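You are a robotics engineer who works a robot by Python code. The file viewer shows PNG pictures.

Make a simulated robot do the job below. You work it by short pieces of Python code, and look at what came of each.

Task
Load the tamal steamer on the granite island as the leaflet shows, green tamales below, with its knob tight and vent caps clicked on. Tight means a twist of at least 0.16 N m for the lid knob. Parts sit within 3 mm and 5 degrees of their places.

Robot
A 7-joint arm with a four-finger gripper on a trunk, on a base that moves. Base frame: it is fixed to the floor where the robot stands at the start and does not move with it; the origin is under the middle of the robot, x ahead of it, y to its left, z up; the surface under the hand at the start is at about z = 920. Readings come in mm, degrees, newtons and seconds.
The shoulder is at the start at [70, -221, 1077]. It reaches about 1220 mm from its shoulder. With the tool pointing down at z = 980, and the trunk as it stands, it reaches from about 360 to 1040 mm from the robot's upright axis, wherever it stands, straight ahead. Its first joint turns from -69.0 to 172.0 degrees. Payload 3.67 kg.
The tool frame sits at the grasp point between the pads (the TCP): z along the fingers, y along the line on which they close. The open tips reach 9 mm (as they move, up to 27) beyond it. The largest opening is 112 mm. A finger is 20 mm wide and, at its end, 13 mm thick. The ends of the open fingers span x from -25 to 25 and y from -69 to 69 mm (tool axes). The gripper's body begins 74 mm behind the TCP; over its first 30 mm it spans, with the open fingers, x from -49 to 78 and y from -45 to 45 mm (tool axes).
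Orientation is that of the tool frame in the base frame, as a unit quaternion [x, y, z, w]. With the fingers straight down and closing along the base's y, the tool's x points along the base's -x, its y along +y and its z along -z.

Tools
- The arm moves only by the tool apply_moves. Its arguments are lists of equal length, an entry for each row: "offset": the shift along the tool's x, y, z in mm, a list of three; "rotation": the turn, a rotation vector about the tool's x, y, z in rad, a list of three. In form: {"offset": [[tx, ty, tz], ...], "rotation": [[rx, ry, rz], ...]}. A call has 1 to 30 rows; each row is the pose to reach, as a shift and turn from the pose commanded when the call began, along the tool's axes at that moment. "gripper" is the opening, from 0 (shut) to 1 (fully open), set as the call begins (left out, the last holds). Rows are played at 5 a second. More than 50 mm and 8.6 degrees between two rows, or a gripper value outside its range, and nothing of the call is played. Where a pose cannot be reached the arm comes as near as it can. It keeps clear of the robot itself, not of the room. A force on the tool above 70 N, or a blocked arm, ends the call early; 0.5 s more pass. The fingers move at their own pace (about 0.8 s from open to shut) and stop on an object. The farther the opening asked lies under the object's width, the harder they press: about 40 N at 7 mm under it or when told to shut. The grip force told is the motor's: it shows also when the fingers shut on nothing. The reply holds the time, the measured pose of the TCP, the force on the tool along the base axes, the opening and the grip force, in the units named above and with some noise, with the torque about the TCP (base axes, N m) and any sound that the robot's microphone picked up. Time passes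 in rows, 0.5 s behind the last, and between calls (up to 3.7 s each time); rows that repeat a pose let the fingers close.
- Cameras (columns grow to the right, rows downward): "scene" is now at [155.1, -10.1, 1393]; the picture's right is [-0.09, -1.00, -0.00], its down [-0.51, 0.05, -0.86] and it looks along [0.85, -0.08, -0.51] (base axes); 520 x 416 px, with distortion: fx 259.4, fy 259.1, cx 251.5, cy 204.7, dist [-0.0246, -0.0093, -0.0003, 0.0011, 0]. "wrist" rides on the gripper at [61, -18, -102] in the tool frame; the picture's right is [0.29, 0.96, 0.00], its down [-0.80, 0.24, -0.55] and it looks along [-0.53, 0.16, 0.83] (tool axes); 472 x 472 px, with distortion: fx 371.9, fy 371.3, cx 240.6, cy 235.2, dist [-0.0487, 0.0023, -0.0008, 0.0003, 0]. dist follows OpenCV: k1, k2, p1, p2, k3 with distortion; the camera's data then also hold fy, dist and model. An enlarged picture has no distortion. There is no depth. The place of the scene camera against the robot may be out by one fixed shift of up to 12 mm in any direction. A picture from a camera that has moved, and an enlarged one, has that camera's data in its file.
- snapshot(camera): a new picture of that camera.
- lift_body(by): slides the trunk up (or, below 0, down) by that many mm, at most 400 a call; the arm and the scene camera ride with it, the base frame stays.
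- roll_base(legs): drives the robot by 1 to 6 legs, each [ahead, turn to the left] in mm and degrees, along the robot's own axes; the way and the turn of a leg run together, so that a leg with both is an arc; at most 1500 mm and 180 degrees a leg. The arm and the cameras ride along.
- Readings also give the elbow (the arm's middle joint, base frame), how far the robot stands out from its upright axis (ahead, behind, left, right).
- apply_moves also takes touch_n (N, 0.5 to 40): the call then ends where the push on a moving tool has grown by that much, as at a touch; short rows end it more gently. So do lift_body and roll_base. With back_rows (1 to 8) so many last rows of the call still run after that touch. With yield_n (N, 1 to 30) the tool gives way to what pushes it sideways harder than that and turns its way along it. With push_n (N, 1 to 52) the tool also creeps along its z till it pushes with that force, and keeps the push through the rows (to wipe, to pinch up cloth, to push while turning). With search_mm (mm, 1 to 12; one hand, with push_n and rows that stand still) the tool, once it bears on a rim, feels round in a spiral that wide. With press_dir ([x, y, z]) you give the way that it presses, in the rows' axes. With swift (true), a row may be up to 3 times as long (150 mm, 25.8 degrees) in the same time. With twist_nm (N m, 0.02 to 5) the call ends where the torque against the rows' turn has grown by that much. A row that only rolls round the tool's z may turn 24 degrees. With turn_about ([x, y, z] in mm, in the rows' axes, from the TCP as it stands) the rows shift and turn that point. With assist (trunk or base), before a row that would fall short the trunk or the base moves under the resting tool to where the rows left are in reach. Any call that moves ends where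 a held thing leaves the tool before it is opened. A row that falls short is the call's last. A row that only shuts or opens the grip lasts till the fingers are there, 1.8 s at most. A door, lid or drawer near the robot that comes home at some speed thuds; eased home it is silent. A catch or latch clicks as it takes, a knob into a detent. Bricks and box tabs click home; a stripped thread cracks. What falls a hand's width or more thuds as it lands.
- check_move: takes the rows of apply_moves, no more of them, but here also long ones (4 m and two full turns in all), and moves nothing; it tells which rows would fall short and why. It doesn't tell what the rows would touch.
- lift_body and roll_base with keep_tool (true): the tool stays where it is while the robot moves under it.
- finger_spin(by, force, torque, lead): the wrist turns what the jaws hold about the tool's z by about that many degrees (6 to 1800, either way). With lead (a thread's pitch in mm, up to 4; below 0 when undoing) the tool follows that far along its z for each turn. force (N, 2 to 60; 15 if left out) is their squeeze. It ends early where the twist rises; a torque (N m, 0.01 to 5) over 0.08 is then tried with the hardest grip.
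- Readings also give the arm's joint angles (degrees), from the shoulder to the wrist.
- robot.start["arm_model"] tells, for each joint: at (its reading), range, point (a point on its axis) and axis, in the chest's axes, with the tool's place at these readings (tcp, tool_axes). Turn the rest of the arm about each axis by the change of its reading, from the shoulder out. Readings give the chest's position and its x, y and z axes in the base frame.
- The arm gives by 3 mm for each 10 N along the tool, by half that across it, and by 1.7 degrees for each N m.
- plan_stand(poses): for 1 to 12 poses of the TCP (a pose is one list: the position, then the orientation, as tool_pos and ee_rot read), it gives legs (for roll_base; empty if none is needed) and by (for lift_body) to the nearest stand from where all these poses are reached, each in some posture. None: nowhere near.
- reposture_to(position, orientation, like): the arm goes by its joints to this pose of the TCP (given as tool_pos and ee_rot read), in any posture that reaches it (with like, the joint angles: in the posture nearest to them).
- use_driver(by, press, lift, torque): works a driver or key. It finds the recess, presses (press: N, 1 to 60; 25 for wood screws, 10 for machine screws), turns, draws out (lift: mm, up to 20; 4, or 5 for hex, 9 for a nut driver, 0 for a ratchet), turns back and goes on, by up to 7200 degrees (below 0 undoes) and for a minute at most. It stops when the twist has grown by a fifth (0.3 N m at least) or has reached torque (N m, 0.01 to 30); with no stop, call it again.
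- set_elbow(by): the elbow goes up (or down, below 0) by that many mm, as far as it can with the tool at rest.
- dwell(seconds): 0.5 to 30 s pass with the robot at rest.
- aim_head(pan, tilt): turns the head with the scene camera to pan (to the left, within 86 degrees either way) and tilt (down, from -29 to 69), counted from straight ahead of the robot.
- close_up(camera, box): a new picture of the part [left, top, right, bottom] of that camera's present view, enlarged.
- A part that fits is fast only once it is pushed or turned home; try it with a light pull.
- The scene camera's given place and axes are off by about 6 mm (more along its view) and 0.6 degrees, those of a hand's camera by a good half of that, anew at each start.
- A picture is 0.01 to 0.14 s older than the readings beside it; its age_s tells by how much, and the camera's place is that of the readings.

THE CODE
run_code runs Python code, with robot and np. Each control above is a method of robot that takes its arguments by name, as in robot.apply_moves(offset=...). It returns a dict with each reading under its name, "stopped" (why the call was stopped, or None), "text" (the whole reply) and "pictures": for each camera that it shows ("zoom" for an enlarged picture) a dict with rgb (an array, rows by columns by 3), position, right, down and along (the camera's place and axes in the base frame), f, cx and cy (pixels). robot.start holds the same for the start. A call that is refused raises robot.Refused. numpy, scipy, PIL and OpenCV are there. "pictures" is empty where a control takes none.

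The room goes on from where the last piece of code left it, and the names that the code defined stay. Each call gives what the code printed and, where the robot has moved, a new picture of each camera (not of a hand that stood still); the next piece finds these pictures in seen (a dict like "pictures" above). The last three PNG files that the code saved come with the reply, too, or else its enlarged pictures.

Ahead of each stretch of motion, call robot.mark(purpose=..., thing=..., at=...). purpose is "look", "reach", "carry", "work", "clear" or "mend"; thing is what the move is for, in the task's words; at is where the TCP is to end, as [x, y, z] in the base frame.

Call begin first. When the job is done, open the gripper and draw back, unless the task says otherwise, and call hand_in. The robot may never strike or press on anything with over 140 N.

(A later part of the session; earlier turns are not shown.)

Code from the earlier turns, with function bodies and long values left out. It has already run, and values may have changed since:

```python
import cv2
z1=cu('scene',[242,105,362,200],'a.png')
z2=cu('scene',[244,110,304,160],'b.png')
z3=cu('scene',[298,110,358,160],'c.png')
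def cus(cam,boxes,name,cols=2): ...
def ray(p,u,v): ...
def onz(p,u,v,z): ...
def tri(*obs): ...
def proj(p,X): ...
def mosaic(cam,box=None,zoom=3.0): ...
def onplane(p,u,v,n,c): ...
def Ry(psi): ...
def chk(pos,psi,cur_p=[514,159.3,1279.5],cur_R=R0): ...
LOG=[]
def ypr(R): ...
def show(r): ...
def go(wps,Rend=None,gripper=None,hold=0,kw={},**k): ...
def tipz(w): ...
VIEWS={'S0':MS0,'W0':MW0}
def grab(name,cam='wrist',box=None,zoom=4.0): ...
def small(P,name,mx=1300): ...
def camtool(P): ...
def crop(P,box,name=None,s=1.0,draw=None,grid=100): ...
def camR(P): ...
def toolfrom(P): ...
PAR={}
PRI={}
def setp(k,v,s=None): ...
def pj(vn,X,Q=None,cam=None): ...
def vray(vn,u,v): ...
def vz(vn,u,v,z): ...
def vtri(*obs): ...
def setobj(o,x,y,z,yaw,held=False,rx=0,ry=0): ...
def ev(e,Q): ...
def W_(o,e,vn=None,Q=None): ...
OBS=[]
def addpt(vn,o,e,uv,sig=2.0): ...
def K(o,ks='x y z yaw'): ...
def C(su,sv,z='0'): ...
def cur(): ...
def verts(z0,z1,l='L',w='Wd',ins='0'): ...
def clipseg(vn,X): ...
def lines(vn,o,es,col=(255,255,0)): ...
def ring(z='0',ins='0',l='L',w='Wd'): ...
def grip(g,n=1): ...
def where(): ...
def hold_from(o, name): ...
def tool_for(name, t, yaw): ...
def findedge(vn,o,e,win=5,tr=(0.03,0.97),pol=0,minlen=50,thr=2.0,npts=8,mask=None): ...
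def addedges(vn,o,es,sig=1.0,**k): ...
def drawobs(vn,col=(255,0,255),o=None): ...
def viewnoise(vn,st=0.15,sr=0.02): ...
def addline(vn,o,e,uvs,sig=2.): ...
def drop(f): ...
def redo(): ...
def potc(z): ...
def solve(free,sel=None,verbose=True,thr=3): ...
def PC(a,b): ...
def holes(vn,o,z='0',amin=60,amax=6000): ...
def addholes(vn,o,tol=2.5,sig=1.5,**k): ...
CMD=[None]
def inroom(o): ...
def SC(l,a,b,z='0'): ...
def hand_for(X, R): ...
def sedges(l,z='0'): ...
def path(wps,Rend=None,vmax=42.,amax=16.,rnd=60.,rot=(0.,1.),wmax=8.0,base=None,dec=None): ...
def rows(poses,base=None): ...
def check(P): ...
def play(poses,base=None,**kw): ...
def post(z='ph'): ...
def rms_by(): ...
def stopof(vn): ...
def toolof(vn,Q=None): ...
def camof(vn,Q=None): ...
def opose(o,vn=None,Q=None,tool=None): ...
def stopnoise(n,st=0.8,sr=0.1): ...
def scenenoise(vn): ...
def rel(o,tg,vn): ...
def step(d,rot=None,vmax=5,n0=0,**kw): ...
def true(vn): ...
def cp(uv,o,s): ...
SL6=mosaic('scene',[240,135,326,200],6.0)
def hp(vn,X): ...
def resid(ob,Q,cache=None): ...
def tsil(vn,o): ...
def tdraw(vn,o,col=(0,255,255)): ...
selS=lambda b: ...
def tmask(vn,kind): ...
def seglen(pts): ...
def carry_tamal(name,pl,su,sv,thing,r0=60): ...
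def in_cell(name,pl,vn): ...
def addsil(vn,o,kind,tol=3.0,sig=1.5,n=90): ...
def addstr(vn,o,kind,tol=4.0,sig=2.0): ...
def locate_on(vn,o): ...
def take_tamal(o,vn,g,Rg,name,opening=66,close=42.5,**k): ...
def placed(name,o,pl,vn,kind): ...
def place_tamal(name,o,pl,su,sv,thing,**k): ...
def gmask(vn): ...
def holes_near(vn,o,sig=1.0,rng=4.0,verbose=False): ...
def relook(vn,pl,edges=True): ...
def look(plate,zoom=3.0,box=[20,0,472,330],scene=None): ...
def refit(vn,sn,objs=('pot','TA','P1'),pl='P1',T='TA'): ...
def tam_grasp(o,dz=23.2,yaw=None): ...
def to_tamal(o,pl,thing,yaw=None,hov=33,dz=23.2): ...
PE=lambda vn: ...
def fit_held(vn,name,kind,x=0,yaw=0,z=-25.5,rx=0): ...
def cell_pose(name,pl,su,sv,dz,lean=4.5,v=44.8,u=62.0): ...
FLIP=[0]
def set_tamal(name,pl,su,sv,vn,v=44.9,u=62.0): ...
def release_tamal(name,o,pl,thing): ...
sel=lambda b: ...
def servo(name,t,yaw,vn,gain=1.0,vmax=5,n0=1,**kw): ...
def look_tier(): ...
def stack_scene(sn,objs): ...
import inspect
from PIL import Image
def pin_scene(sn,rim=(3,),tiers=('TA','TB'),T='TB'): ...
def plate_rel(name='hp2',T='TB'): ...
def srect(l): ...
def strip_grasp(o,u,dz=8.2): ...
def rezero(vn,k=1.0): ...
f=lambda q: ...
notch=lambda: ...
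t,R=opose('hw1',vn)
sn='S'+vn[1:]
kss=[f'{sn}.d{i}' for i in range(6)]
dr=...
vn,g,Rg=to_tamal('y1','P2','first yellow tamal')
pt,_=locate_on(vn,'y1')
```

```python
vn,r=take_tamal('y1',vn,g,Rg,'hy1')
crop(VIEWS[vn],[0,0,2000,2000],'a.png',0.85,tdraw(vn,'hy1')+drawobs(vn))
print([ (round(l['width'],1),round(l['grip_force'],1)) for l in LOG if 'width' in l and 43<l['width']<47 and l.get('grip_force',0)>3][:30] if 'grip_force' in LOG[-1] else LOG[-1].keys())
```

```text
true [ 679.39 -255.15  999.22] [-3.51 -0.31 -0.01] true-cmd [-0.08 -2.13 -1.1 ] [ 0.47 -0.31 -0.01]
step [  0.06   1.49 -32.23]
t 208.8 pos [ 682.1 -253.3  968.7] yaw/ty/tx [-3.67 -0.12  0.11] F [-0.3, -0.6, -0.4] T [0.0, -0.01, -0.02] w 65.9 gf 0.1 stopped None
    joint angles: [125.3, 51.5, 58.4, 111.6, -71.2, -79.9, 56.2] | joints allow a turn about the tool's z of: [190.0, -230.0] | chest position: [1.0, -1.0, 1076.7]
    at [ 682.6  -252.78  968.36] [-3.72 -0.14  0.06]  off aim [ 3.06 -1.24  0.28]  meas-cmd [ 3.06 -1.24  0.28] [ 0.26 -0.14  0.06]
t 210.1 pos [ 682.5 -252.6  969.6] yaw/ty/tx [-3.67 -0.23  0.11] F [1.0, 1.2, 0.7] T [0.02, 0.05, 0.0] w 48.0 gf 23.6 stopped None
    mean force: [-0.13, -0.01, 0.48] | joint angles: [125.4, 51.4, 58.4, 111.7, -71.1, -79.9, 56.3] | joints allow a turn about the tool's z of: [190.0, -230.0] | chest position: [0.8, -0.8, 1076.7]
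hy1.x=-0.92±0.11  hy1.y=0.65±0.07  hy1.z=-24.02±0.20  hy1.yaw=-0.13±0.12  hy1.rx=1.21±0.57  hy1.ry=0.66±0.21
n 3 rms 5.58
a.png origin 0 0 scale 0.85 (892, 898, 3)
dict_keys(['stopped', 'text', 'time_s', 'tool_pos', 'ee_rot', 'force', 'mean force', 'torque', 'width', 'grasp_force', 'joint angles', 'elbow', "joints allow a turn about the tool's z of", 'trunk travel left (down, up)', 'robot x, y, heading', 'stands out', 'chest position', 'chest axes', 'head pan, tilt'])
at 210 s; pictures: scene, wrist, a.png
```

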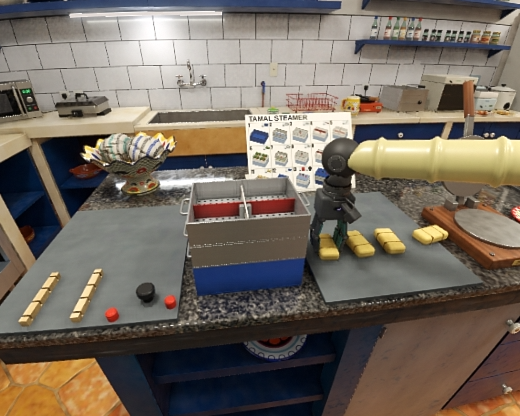

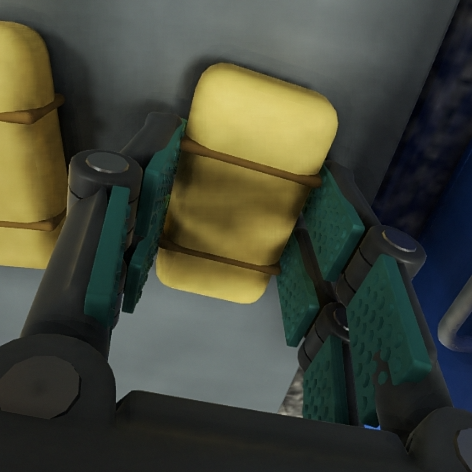

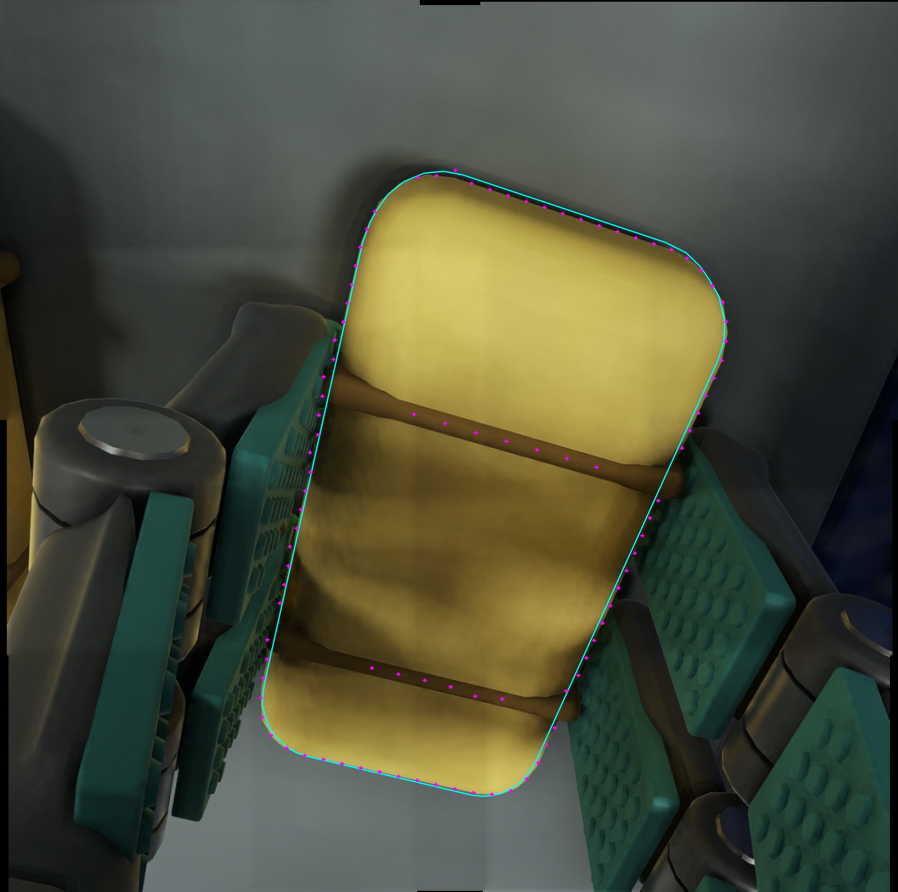

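```python
print([(round(l['time_s']),round(l['width'],1),round(l['grasp_force'],1)) for l in LOG if 'width' in l and 42<l['width']<51])
sv={k:PAR[k] for k in('TL','TW','TH','TR')};svh={k:PAR[k] for k in K('hy1','x y z yaw rx ry')}
print(sv,[PRI.get(k) for k in sv])
vns=[b['vn'] for b in OBS if b['o']=='y1'];print(set(vns))
vh='W'+str(int(vn[1:])-1)
solve(['TL','TW','TR']+K('hy1','x y z yaw rx ry')+[f'{stopof(vh)}.d{i}' for i in range(3)],lambda b:b['o']=='hy1' or (b['o']=='y1' and b['vn']==vh),thr=99)
new={k:PAR[k] for k in sv};print(new)
crop(VIEWS[vn],[0,0,2000,2000],'a.png',0.85,tdraw(vn,'hy1')+drawobs(vn))
```

```text
[(17, 50.0, 0.0), (20, 50.0, 0.1), (22, 50.0, 0.0), (73, 45.3, 8.6), (78, 44.9, 8.7), (79, 44.9, 8.6), (80, 49.6, 0.0), (85, 49.9, 0.1), (87, 44.8, 12.2), (92, 44.8, 12.7), (94, 44.8, 12.2), (94, 49.2, 0.0), (99, 49.2, 0.0), (101, 44.9, 9.0), (106, 44.4, 10.9), (107, 44.4, 11.3), (108, 49.1, 0.0), (109, 44.7, 11.3), (110, 44.7, 10.7), (110, 49.4, 0.1), (116, 49.4, 0.1), (120, 44.9, 11.5), (123, 44.9, 11.6), (126, 44.8, 11.1), (131, 44.8, 10.6), (132, 44.8, 10.8), (133, 44.8, 10.9), (134, 48.5, 0.0), (139, 48.5, 0.0), (155, 46.2, 0.0), (160, 46.2, 0.1), (161, 46.2, 0.1), (210, 48.0, 23.6)]
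{'TL': 90.6, 'TW': 46.8, 'TH': 26.2, 'TR': 9.6} [(90.5, 1), (45.5, 0.4), (26, 0.5), (9.3, 1)]
{'S16', 'W67'}
TL=89.33±0.32  TW=47.58±0.19  TR=8.84±0.28  hy1.x=-0.73±0.19  hy1.y=0.70±0.08  hy1.z=-24.60±0.35  hy1.yaw=-0.16±0.11  hy1.rx=0.37±0.54  hy1.ry=0.38±0.22
n 6 rms 4.14
{'TL': 89.33395859356703, 'TW': 47.58059824531893, 'TH': 26.2, 'TR': 8.839367061287591}
a.png origin 0 0 scale 0.85 (892, 898, 3)
at 210 s; pictures: a.png
```

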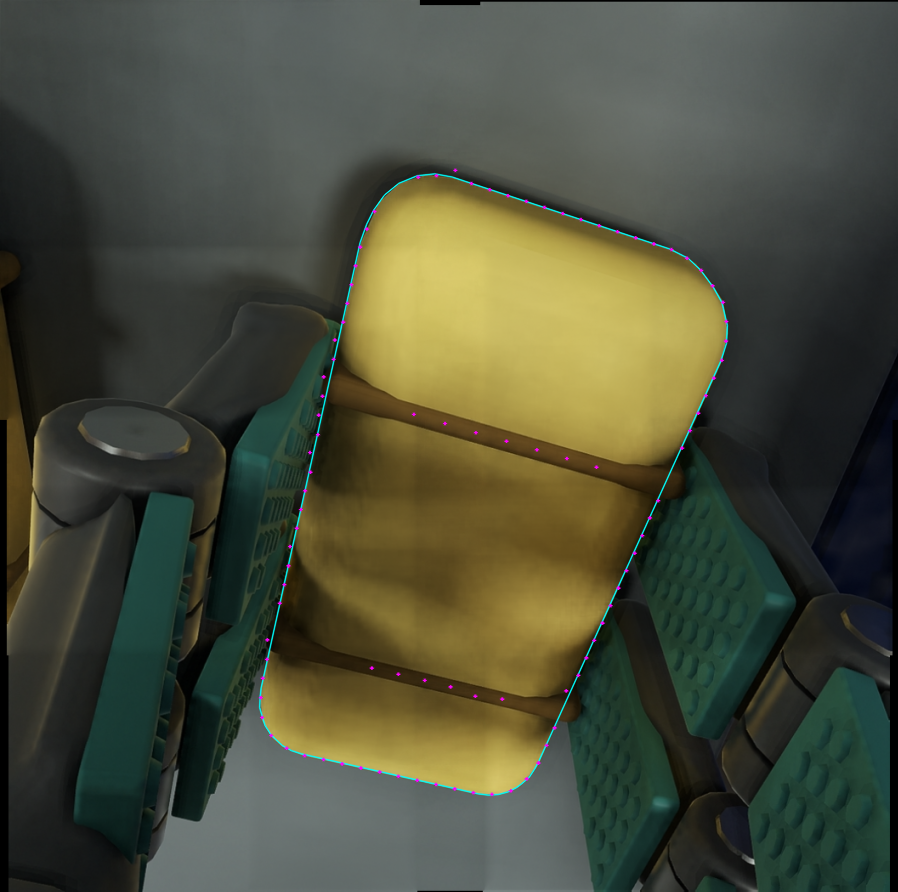

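```python
GREEN=dict(sv);GREENPRI={k:PRI[k] for k in sv}
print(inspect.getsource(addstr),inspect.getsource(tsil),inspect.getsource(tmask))
PRI.update(TL=(89.5,2),TW=(48.3,1),TH=(26,1.5),TR=(9,2))
Y=['y1','y2','y3','y4'];drop(lambda b:b['o'] in Y and b['vn'] in('S16',))
for o in Y:
    for k in K(o):PRI[k]=(PAR[k],dict(x=2,y=2,z=0.5,w=1)[k[-1]])
for it in range(3):
    for o in Y:
        addsil('S66',o,'y',2,1.0);addstr('S66',o,'y',3,1.5);PRI[o+'.z']=(930.9+PAR['TH']/2,0.1)
    addsil(vh,'y1','y',1.5,2);addsil(vn,'hy1','y',1.5,2)
    solve(['TL','TW','TR','TH','su']+sum([K(o) for o in Y],[])+K('hy1','x y z yaw rx ry')+[f'{stopof(vh)}.d{i}' for i in range(3)],lambda b:b['o']=='hy1' or (b['o'] in Y and b['vn'] in(vh,'S66')),thr=99,verbose=it==2)
dr=[]
for o in Y:dr+=tdraw('S66',o)
crop(VIEWS['S66'],[850,320,1800,600],'b.png',1.45,dr+drawobs('S66'))
crop(VIEWS[vn],[0,0,2000,2000],'a.png',0.85,tdraw(vn,'hy1')+drawobs(vn))
```

```text
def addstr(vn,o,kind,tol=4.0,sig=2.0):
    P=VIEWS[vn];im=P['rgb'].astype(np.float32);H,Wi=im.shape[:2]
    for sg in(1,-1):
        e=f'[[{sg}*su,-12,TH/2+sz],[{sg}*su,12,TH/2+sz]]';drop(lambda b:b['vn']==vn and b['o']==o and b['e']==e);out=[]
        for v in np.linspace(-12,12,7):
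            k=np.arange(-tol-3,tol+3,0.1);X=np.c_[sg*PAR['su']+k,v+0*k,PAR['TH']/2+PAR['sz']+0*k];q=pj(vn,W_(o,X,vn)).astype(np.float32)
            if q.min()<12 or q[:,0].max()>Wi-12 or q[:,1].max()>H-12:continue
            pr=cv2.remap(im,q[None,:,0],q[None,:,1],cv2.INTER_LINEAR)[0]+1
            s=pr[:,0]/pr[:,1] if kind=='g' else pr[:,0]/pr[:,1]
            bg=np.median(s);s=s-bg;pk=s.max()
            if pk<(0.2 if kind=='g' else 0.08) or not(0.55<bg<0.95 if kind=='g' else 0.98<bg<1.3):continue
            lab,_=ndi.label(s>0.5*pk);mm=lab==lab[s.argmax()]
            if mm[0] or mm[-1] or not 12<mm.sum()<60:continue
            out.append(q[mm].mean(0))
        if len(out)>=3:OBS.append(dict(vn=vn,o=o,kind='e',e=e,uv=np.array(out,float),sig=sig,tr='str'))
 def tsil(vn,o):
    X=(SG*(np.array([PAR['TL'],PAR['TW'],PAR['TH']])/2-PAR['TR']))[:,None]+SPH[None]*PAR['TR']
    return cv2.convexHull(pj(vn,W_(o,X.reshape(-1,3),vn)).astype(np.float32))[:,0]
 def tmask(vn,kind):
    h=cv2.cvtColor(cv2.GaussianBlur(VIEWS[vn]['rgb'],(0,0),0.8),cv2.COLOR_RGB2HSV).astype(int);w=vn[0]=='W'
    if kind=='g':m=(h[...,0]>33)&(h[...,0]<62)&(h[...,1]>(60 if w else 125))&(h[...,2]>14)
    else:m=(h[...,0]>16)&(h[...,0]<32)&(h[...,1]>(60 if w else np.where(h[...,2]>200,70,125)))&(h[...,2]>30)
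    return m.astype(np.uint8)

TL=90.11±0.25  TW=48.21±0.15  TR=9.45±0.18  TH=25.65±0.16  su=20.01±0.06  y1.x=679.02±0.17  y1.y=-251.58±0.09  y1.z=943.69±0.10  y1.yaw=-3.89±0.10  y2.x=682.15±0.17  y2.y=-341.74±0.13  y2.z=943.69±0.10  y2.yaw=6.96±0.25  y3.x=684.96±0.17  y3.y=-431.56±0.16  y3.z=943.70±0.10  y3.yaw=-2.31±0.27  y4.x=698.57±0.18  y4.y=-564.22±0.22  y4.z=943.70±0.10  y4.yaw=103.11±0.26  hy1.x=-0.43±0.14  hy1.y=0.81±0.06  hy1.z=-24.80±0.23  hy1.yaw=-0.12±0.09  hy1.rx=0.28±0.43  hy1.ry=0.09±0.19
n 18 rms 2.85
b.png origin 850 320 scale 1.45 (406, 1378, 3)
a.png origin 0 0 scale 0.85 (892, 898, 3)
at 210 s; pictures: b.png, a.png
```

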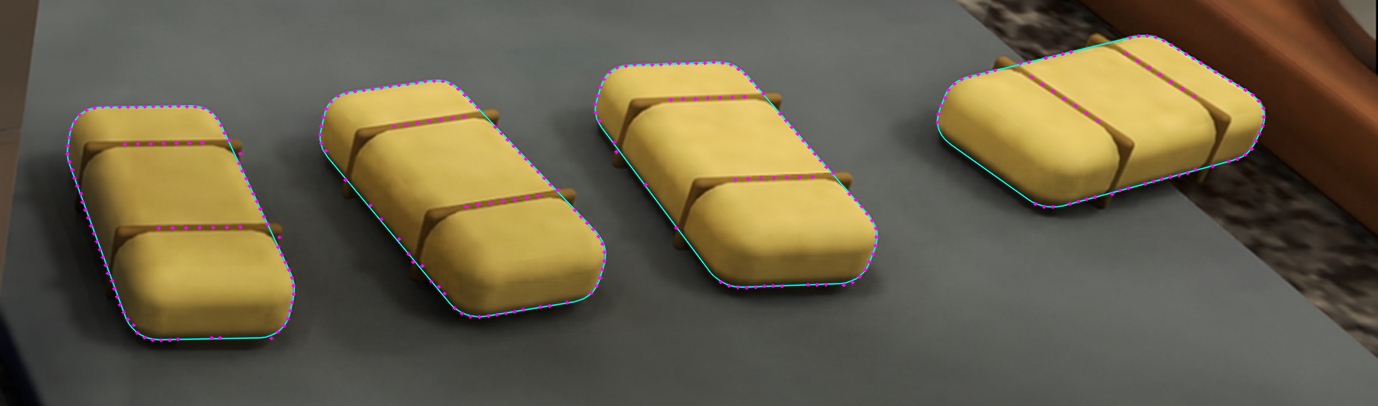

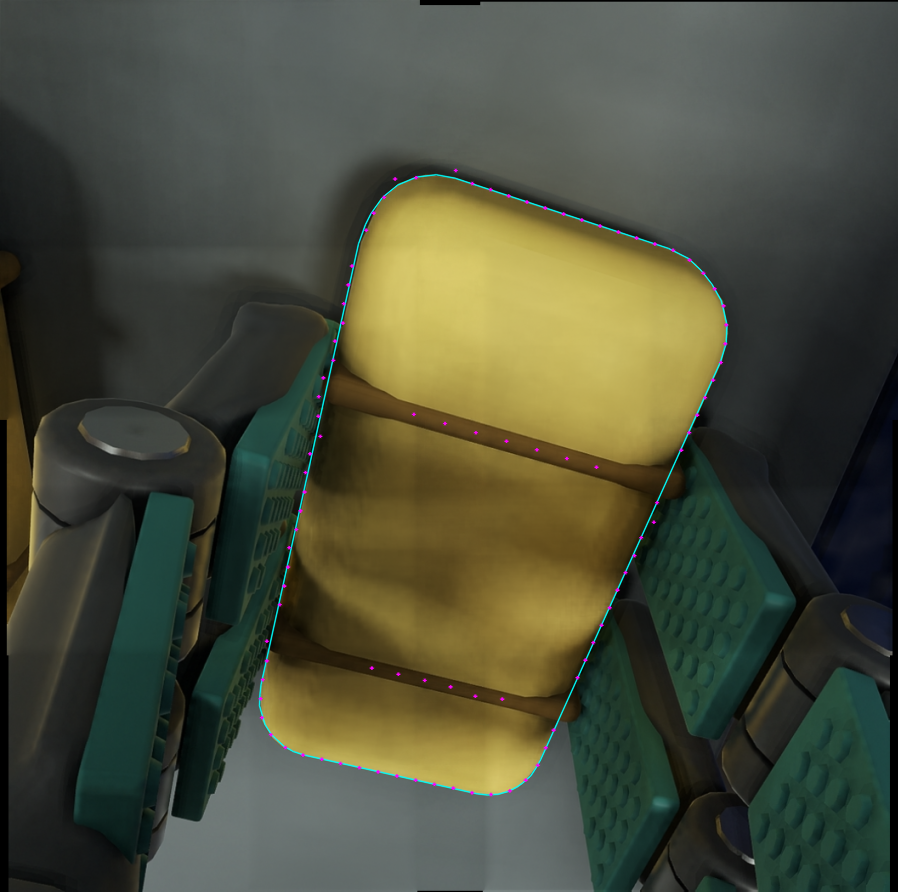

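```python
PAR.update(TL=90.1,TW=48.2,TH=25.8,TR=9.4);print(FLIP)
vn=carry_tamal('hy1','P2',1,-1,'first yellow tamal')
fit_held(vn,'hy1','y',x=PAR['hy1.x'],z=PAR['hy1.z']);q=in_cell('hy1','P2',vn)
crop(VIEWS[vn],[0,0,2000,2000],'a.png',0.75,tdraw(vn,'hy1')+drawobs(vn))
```

```text
[0]
21 rows: every row is in reach
t 214.6 pos [ 704.1   24.5 1122.8] yaw/ty/tx [-88.12  -4.45   0.32] F [-0.5, -0.2, -1.0] T [0.0, 0.03, 0.05] w 48.0 gf 24.2 stopped None
    joint angles: [138.3, 19.4, 56.9, 97.6, -49.5, -73.1, 147.7] | joints allow a turn about the tool's z of: [70.0, -330.0] | chest position: [0.3, 1.4, 1077.6]
    at [ 704.33   26.9  1121.43] [-87.95  -4.4    0.23]  off aim [1.72 1.98 0.33]  meas-cmd [1.72 1.98 0.33] [0.18 0.1  0.08]
W69 holes 42 hand correction [-2.27  0.02  0.24 -0.08  0.01  0.09] [('P2', 0.4), ('TB', 5.3), ('TB', 0.6), ('TB', 0.8), ('TB', 0.6)]
true [ 702.06   26.92 1121.67] [-87.85  -4.38   0.15] true-cmd [-0.55  2.    0.57] [0.28 0.11 0.01]
hy1.x=-0.35±0.10  hy1.y=0.88±0.06  hy1.z=-25.09±0.18  hy1.yaw=-0.20±0.12  hy1.rx=0.09±0.61  hy1.ry=0.07±0.25
n 3 rms 6.5
hy1 on plate (u,v,z) [ 63.94 -44.36  31.18] [-179.92   -0.08   -4.48]
a.png origin 0 0 scale 0.75 (938, 1106, 3)
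at 215 s; pictures: scene, wrist, a.png
```

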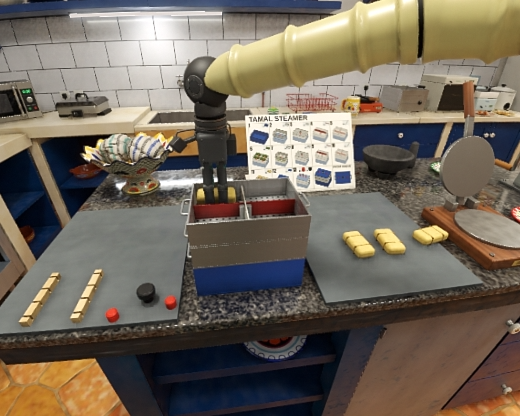

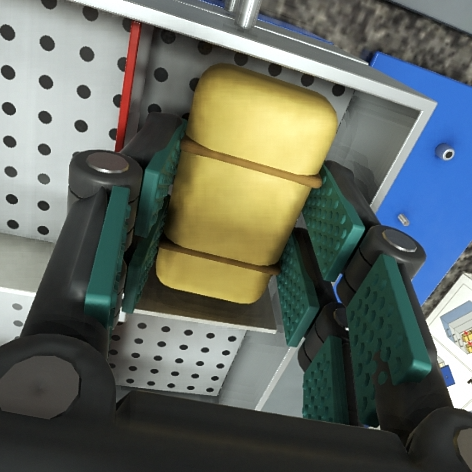

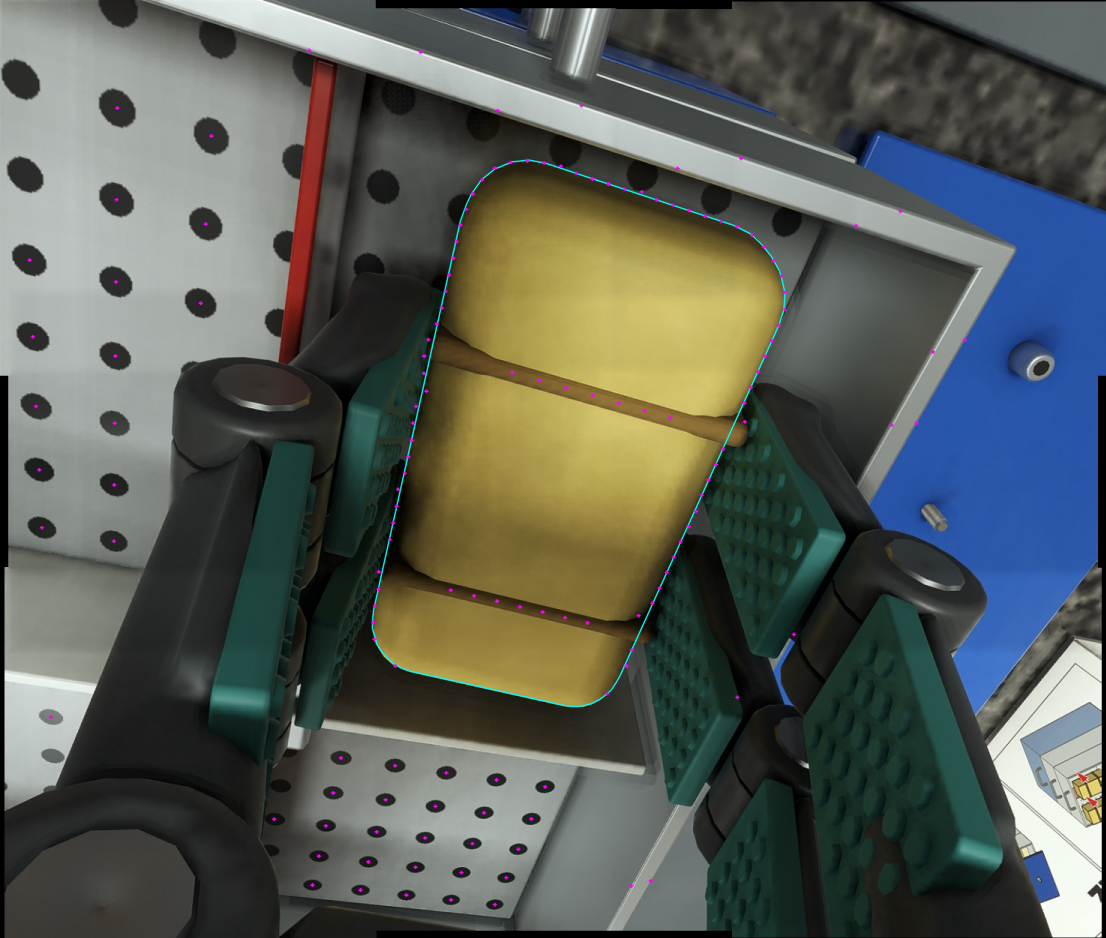

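```python
import os,glob
print([ (k,v['rgb'].shape) for k,v in VIEWS.items() if not k[1:].isdigit() or k in('S0','W0','S1','W1')])
print([f for f in os.listdir('.') if not f[0].isdigit()][:80])
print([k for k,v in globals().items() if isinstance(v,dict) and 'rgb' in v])
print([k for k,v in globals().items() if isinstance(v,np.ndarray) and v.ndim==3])
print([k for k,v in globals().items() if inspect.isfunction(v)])
```

```text
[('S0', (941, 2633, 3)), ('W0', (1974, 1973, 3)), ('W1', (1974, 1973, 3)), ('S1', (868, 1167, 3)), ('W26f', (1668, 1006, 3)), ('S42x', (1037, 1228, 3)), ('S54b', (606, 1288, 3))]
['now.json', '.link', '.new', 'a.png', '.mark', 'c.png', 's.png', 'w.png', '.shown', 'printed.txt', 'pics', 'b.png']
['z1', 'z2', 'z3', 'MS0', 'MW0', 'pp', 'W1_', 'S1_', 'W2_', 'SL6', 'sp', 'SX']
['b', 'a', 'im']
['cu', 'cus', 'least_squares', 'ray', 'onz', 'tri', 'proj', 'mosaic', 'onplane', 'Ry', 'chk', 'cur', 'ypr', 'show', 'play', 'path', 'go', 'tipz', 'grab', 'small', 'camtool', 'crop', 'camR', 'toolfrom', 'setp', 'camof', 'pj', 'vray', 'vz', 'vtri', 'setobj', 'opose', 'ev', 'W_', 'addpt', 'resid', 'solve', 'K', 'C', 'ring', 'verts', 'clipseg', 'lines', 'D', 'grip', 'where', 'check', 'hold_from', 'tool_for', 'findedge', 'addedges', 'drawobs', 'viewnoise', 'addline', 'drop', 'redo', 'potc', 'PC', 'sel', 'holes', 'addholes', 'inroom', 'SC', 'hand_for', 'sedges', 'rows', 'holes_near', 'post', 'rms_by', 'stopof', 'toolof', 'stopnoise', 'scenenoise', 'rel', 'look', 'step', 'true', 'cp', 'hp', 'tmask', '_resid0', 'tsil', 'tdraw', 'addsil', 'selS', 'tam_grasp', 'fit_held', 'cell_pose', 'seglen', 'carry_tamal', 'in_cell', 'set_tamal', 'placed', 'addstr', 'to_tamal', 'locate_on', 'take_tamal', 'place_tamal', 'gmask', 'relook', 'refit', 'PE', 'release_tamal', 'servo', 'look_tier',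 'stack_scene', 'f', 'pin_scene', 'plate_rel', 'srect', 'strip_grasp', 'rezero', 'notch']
at 215 s; pictures: none, as the robot has not moved
```

```python
for k in ['z1','z2','z3','SL6','SX','pp','sp']:print(k,globals()[k]['rgb'].shape,globals()[k]['position'])
Image.fromarray(SL6['rgb']).save('a.png')
Image.fromarray(z1['rgb']).save('b.png')
print(len(os.listdir('pics')),sorted(os.listdir('pics'))[:30])
```

```text
z1 (417, 520, 3) [ 155.1  -10.1 1393. ]
z2 (417, 520, 3) [ 155.1  -10.1 1393. ]
z3 (417, 520, 3) [ 155.1  -10.1 1393. ]
SL6 (419, 523, 3) [ 155.1  -10.4 1393.8]
SX (1037, 1228, 3) [ 157.    -6.2 1393.4]
pp (417, 520, 3) [ 155.1  -10.1 1393. ]
sp (416, 520, 3) [ 155.1  -10.1 1393. ]
3260 ['000_scene.json', '000_scene.png', '000_wrist.json', '000_wrist.png', '001_scene.json', '001_scene.png', '001_wrist.json', '001_wrist.png', '002_zoom.json', '002_zoom.png', '003_zoom.json', '003_zoom.png', '004_zoom.json', '004_zoom.png', '005_zoom.json', '005_zoom.png', '006_zoom.json', '006_zoom.png', '007_zoom.json', '007_zoom.png', '008_zoom.json', '008_zoom.png', '009_zoom.json', '009_zoom.png', '010_zoom.json', '010_zoom.png', '011_zoom.json', '011_zoom.png', '012_zoom.json', '012_zoom.png']
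at 215 s; pictures: a.png, b.png
```

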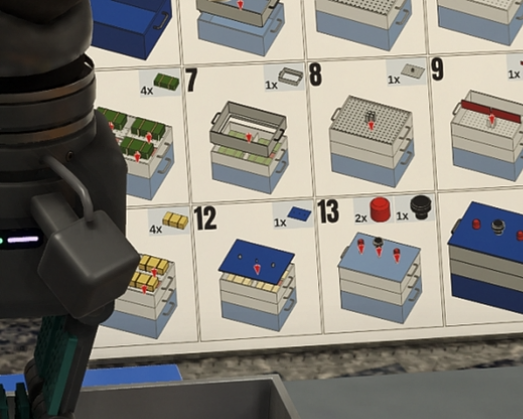

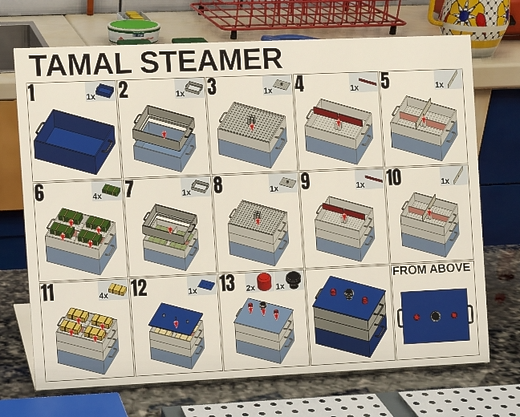

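```python
z=robot.close_up(camera='wrist',box=[395,235,472,330])['pictures']['zoom']
Image.fromarray(cv2.resize(z['rgb'],None,fx=2,fy=2,interpolation=cv2.INTER_CUBIC)).save('a.png')
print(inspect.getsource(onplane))
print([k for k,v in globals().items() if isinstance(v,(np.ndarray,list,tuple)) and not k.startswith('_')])
```

```text
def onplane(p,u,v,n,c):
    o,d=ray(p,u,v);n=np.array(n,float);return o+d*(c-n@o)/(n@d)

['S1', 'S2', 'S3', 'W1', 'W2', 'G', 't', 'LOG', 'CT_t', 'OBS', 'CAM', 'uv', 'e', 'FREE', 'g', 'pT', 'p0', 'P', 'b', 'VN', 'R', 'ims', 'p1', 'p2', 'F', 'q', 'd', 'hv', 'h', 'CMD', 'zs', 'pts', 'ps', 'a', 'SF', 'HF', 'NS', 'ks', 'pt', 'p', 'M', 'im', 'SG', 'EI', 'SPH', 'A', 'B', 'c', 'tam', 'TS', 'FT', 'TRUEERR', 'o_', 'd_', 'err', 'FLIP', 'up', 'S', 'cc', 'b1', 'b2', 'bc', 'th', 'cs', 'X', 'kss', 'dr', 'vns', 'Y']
at 215 s; pictures: a.png
```

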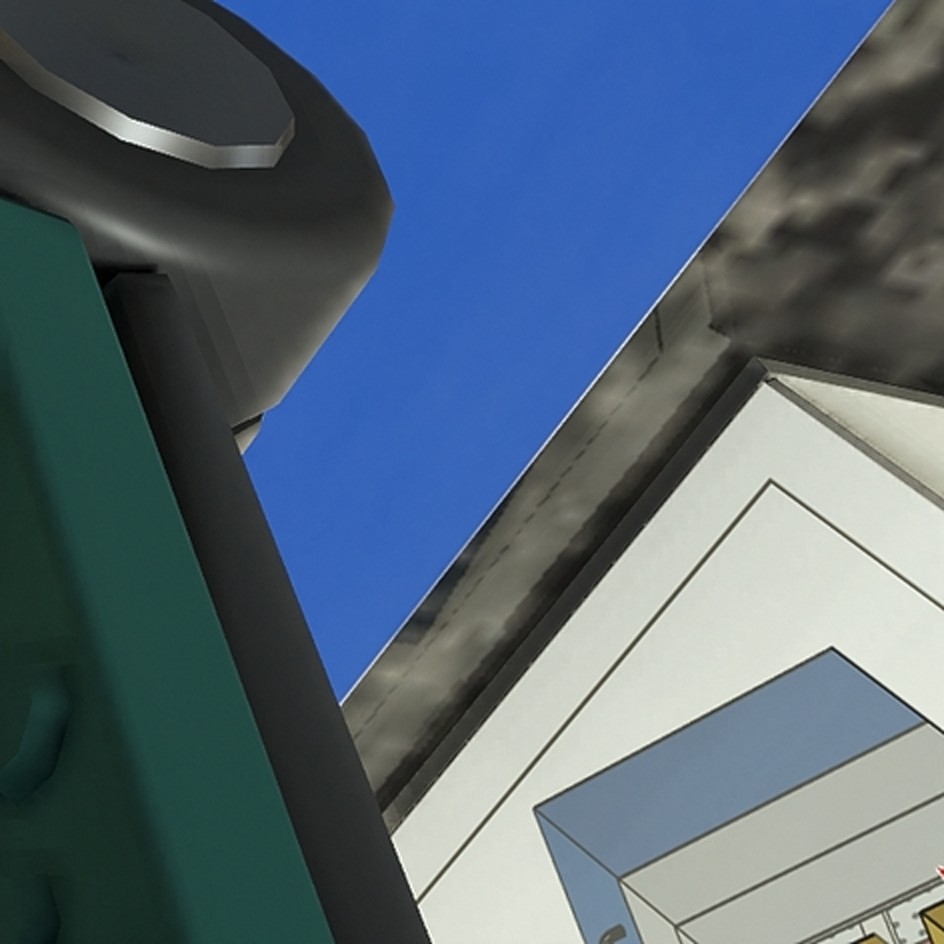

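```python
for k in ['tam','A','B','cc','b1','b2','bc','cs','TS','FT']:print(k,repr(globals()[k])[:600])
# which stored hand views see the leaflet's step 11?
X11=vz('S0',(0,0),950) if False else None
ray_=ray(z1,85,340);print(ray_)
o_,d_=ray_;X11=o_+d_*(1085-o_[0])/d_[0];print(X11)
for k,v in VIEWS.items():
    if v['cam']=='wrist':
        c0,Rc=camof(k)
        if (X11-c0)@Rc[:,2]>30:
            q=pj(k,X11[None])[0];H,W=v['rgb'].shape[:2]
            if 0<q[0]<W and 0<q[1]<H:print(k,q.round(),np.linalg.norm(X11-c0).round(),v['rgb'][int(q[1]),int(q[0])])
```

```text
tam ['g1', 'g2', 'g3', 'g4', 'y1', 'y2', 'y3', 'y4']
A [array([ 832.78, -638.2 ,  918.3 ]), array([ 707.9 , -642.26,  918.3 ]), array([ 674.96, -642.72,  918.3 ])]
B array([ 709.52, -605.98,  946.  ])
cc array([628.52, 427.44])
b1 array([1129.18,  430.16,  920.  ])
b2 array([1158.48,  282.18,  920.  ])
bc array([1143.83,  356.17,  920.  ])
cs array([[-119.5 ,   -0.27,  -56.5 ],
       [-119.5 ,  179.73,  -56.5 ],
       [ 120.5 ,   -0.27,  -56.5 ],
       [ 120.5 ,  179.73,  -56.5 ],
       [ 145.5 ,   89.73,   -9.5 ],
       [-144.5 ,   89.73,   -9.5 ]])
TS ['g1', 'g2', 'g3', 'g4', 'y1', 'y2', 'y3', 'y4', 'hg1', 'G1']
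FT ['g1.x', 'g1.y', 'g1.z', 'g1.yaw', 'g2.x', 'g2.y', 'g2.z', 'g2.yaw', 'g3.x', 'g3.y', 'g3.z', 'g3.yaw', 'g4.x', 'g4.y', 'g4.z', 'g4.yaw', 'y1.x', 'y1.y', 'y1.z', 'y1.yaw', 'y2.x', 'y2.y', 'y2.z', 'y2.yaw', 'y3.x', 'y3.y', 'y3.z', 'y3.yaw', 'y4.x', 'y4.y', 'y4.z', 'y4.yaw', 'g4.rx', 'g4.ry', 'TL', 'TW', 'TH', 'TR', 'su', 'sz', 'hg1.x', 'hg1.y', 'hg1.z', 'hg1.yaw', 'hg1.rx', 'hg1.ry', 'G1.x', 'G1.y', 'G1.z', 'G1.yaw']
(array([ 155.1,  -10.1, 1393. ]), array([ 0.89, -0.12, -0.44]))
[1085.   -139.29  935.11]
W6 [ 276. 1654.] 567.0 [78 69 59]
W7 [ 174. 1875.] 539.0 [51 54 52]
W14 [ 276. 1565.] 530.0 [54 47 41]
W51 [ 238. 1140.] 595.0 [45 38 30]
W52 [ 229. 1156.] 588.0 [45 38 30]
W63 [ 255. 1057.] 558.0 [38 40 37]
W64 [ 240. 1088.] 549.0 [36 39 38]
W65 [ 202. 1166.] 527.0 [58 59 56]
W66 [ 207. 1166.] 528.0 [59 60 56]
W69 [1469. 1010.] 550.0 [197 202 192]
at 215 s; pictures: none, as the robot has not moved
```

```python
Image.fromarray(np.hstack([z2['rgb'],z3['rgb']])).save('a.png');print(z2['f'],z3['f'],VIEWS['S0']['f'])
print(pj('S0',X11[None]))
```

```text
2147.7 2136.1 1297.0
[[1392.5    88.95]]
at 215 s; pictures: a.png
```

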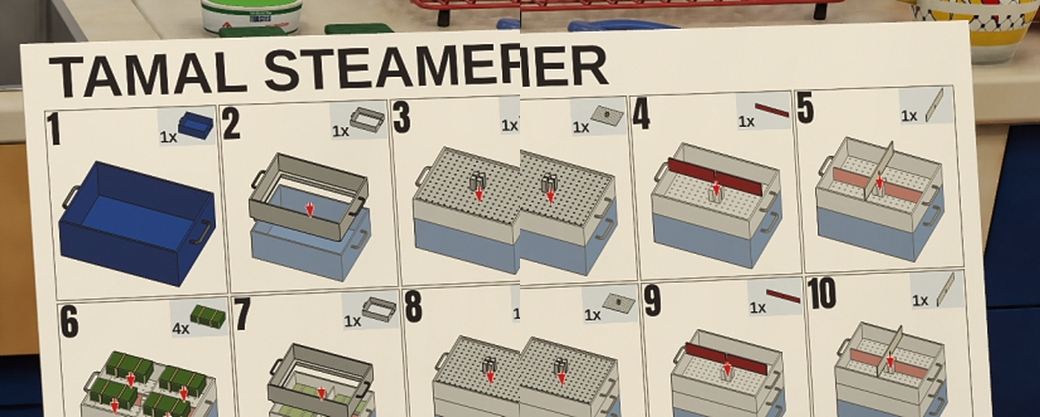

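```python
import json
X11=o_+d_*(1045-o_[0])/d_[0];res=[]
for fn in sorted(glob.glob('pics/*_zoom.json')):
    j=json.load(open(fn))
    try:
        c0=np.array(j['position']);a=np.array(j['along']);rr=np.array(j['right']);dd=np.array(j['down'])
    except Exception as e:
        print(j);break
    v=X11-c0;zc=v@a
    if zc<30:continue
    u_=j['cx']+j['f']*(v@rr)/zc;v_=j['cy']+j['f']*(v@dd)/zc;s=j['f']/zc
    if 40*s<u_<2*j['cx']-40*s and 30*s<v_<2*j['cy']-30*s:res.append((s,fn,u_,v_,c0))
res.sort(key=lambda r:-r[0])
for r_ in res[:25]:print(r_)
```

```text
(np.float64(3.348774381584543), 'pics/554_zoom.json', np.float64(259.7542090650139), np.float64(1420.8311344664078), array([ 644.7,  -56.5, 1214.6]))
(np.float64(3.1679875801963404), 'pics/306_zoom.json', np.float64(263.2349985291273), np.float64(1510.765770353917), array([ 600. ,  -58. , 1213.3]))
(np.float64(2.65780714337698), 'pics/585_zoom.json', np.float64(110.32872557658334), np.float64(1119.3641195020068), array([ 644.8,  -57. , 1198.7]))
(np.float64(2.550660268821507), 'pics/1626_zoom.json', np.float64(204.21869735115826), np.float64(1071.0607963220446), array([ 648. ,  -56.9, 1214.6]))
(np.float64(2.5499445025288545), 'pics/1611_zoom.json', np.float64(202.7795465437364), np.float64(1069.9185946910986), array([ 647.6,  -58.4, 1214.9]))
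(np.float64(2.470620279688837), 'pics/1384_zoom.json', np.float64(181.9710016824655), np.float64(1170.7273385607841), array([ 600.8,  -58.5, 1201.8]))
(np.float64(2.4696126297221688), 'pics/1359_zoom.json', np.float64(183.69261041600373), np.float64(1169.2651460625548), array([ 601.3,  -58.9, 1202.1]))
(np.float64(2.375083164789487), 'pics/1595_zoom.json', np.float64(236.31222976737166), np.float64(992.115750517017), array([ 648.7,  -57.7, 1252.4]))
(np.float64(2.3000047521557248), 'pics/1569_zoom.json', np.float64(251.97224645432516), np.float64(963.6280763319459), array([ 648.6,  -58.5, 1270.2]))
(np.float64(2.250252046257533), 'pics/1333_zoom.json', np.float64(225.54078431312035), np.float64(1062.2175696664672), array([ 603. ,  -60.2, 1255.7]))
(np.float64(2.1998673131759277), 'pics/1307_zoom.json', np.float64(236.20234501574436), np.float64(1042.2723948472355), array([ 601.7,  -60.3, 1267.7]))
(np.float64(1.5728094312047638), 'pics/1185_zoom.json', np.float64(330.1581842303515), np.float64(77.12998302909969), array([ 155.4,  -10.4, 1393.7]))
(np.float64(1.5726971452326404), 'pics/1373_zoom.json', np.float64(330.3513871226488), np.float64(137.7213083899993), array([ 155.3,  -10.5, 1393.6]))
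(np.float64(1.572630518261722), 'pics/1321_zoom.json', np.float64(330.4904632510583), np.float64(137.6632382584547), array([ 155.2,  -10.4, 1393.5]))
(np.float64(1.572623762245859), 'pics/1347_zoom.json', np.float64(330.18860031389255), np.float64(138.1347061896952), array([ 155.4,  -10.7, 1394. ]))
(np.float64(1.5725804702330684), 'pics/1090_zoom.json', np.float64(336.0522850244799), np.float64(258.2386543740862), array([ 157. ,   -6.2, 1393.4]))
(np.float64(1.572537609015091), 'pics/1398_zoom.json', np.float64(330.48694253939766), np.float64(137.9409531939879), array([ 155.2,  -10.4, 1393.7]))
(np.float64(1.5715432808998326), 'pics/1208_zoom.json', np.float64(330.47805989531366), np.float64(79.14176968130448), array([ 155.3,  -10.2, 1395. ]))
(np.float64(1.5715237916623002), 'pics/1231_zoom.json', np.float64(330.4066563525478), np.float64(79.12397572525464), array([ 155.3,  -10.2, 1395. ]))
(np.float64(1.570927233349756), 'pics/1474_zoom.json', np.float64(329.9677696004628), np.float64(197.8621136395385), array([ 155.3,  -10.7, 1393.3]))
(np.float64(1.5708392717278878), 'pics/1258_zoom.json', np.float64(329.8603504889836), np.float64(198.00041357791406), array([ 155.3,  -10.9, 1393.4]))
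(np.float64(1.5708276257758873), 'pics/1159_zoom.json', np.float64(330.0290673443152), np.float64(258.9462784661496), array([ 155.5,  -10.5, 1393.7]))
(np.float64(1.5698816805897837), 'pics/1583_zoom.json', np.float64(330.4336199061659), np.float64(199.45214747984406), array([ 155.3,  -10.2, 1394.4]))
(np.float64(1.551757585480414), 'pics/1089_zoom.json', np.float64(583.0684032999186), np.float64(258.1005489908945), array([ 157. ,   -6.2, 1393.4]))
(np.float64(1.551723646576621), 'pics/984_zoom.json', np.float64(547.6854191686461), np.float64(77.80874631004667), array([ 155. ,  -10.4, 1392.7]))
at 215 s; pictures: none, as the robot has not moved
```

```python
res=[]
for fn in sorted(glob.glob('pics/*_zoom.json')):
    j=json.load(open(fn));c0=np.array(j['position']);a=np.array(j['along']);rr=np.array(j['right']);dd=np.array(j['down'])
    v=X11+[0,8,10]-c0;zc=v@a
    if zc<30:continue
    u_=j['cx']+j['f']*(v@rr)/zc;v_=j['cy']+j['f']*(v@dd)/zc;s=j['f']/zc
    if 20*s<u_<472-20*s and 20*s<v_<417-20*s:
        im=np.array(Image.open(fn[:-4]+'png').convert('RGB'));h=cv2.cvtColor(im,cv2.COLOR_RGB2HSV);r_=int(35*s)
        hh=h[max(0,int(v_)-r_):int(v_)+r_,max(0,int(u_)-r_):int(u_)+r_].astype(int);n=((hh[...,0]>17)&(hh[...,0]<30)&(hh[...,1]>110)&(hh[...,2]>120)).sum()
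        res.append((n,round(s,2),fn,round(u_),round(v_),c0))
res.sort(key=lambda r:-r[0])
for r_ in res[:12]:print(r_)
ims=[cv2.resize(np.array(Image.open(r_[2][:-4]+'png').convert('RGB')),(460,420)) for r_ in res[:6]]
Image.fromarray(np.vstack([np.hstack(ims[:3]),np.hstack(ims[3:])])).save('a.png')
```

```text
(np.int64(6334), np.float64(3.68), 'pics/013_zoom.json', 213, 200, array([ 155.1,  -10.1, 1393. ]))
(np.int64(1147), np.float64(1.58), 'pics/1090_zoom.json', 324, 244, array([ 157. ,   -6.2, 1393.4]))
(np.int64(1109), np.float64(1.56), 'pics/1091_zoom.json', 75, 244, array([ 157. ,   -6.2, 1393.4]))
(np.int64(1104), np.float64(1.56), 'pics/418_zoom.json', 99, 125, array([ 155.1,  -10. , 1393.5]))
(np.int64(1098), np.float64(1.56), 'pics/541_zoom.json', 99, 126, array([ 155.4,  -10.3, 1394.8]))
(np.int64(1098), np.float64(1.56), 'pics/891_zoom.json', 99, 65, array([ 155.1,  -10.3, 1393.6]))
(np.int64(1090), np.float64(1.56), 'pics/855_zoom.json', 99, 65, array([ 155.1,  -10.3, 1393.6]))
(np.int64(1084), np.float64(1.56), 'pics/576_zoom.json', 99, 126, array([ 155.1,  -10.3, 1394.5]))
(np.int64(1078), np.float64(1.56), 'pics/285_zoom.json', 99, 65, array([ 155.2,  -10.5, 1393.5]))
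(np.int64(728), np.float64(1.31), 'pics/043_zoom.json', 108, 53, array([ 155.1,  -10.1, 1393. ]))
(np.int64(706), np.float64(1.31), 'pics/124_zoom.json', 168, 202, array([ 155. ,  -10. , 1392.3]))
(np.int64(585), np.float64(1.56), 'pics/333_zoom.json', 99, 125, array([ 155.2,  -10.3, 1393.9]))
at 215 s; pictures: a.png
```

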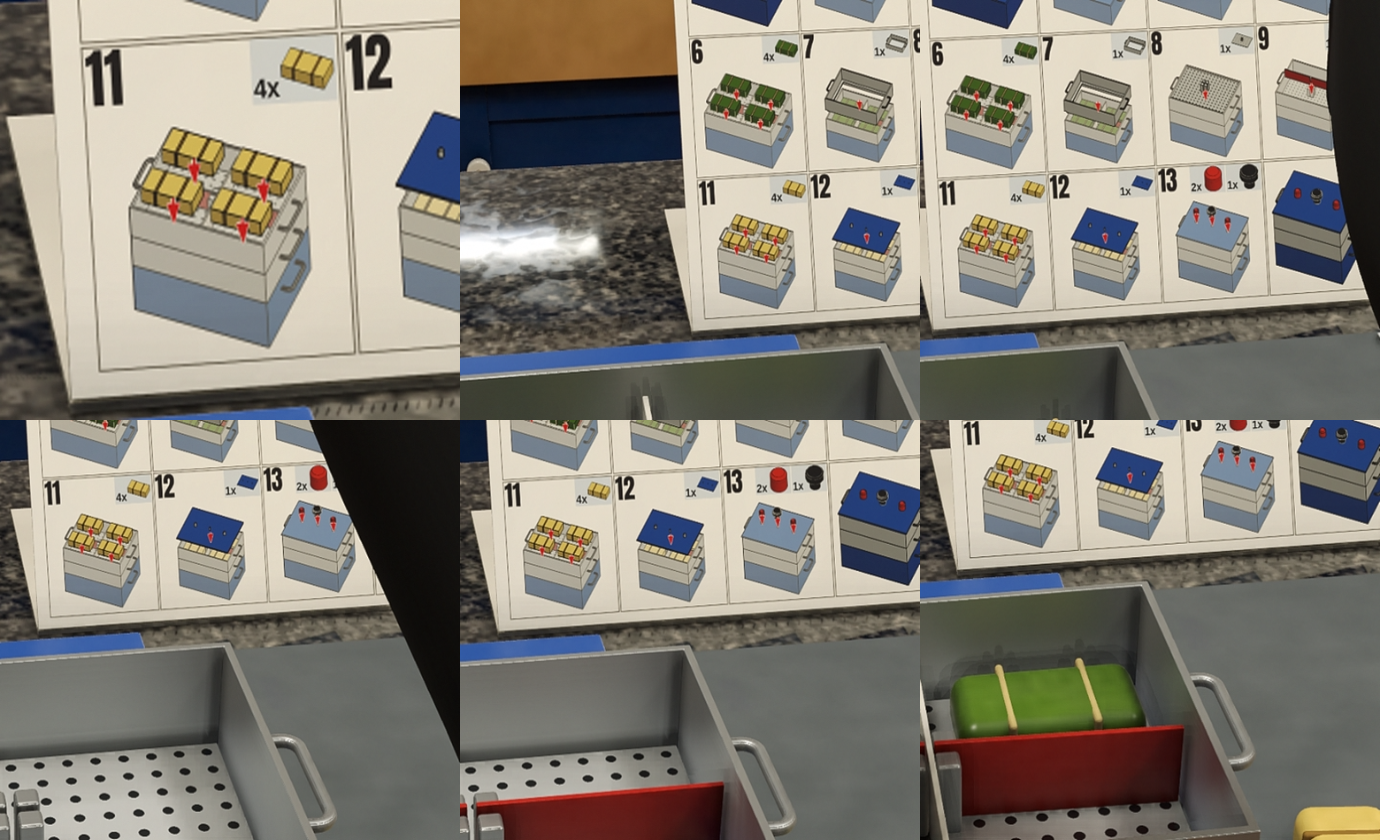

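```python
im=np.array(Image.open('pics/013_zoom.png').convert('RGB'));print(im.shape)
Image.fromarray(cv2.resize(im[110:360,130:370],None,fx=5,fy=5,interpolation=cv2.INTER_CUBIC)).save('a.png')
```

```text
(417, 520, 3)
at 215 s; pictures: a.png
```

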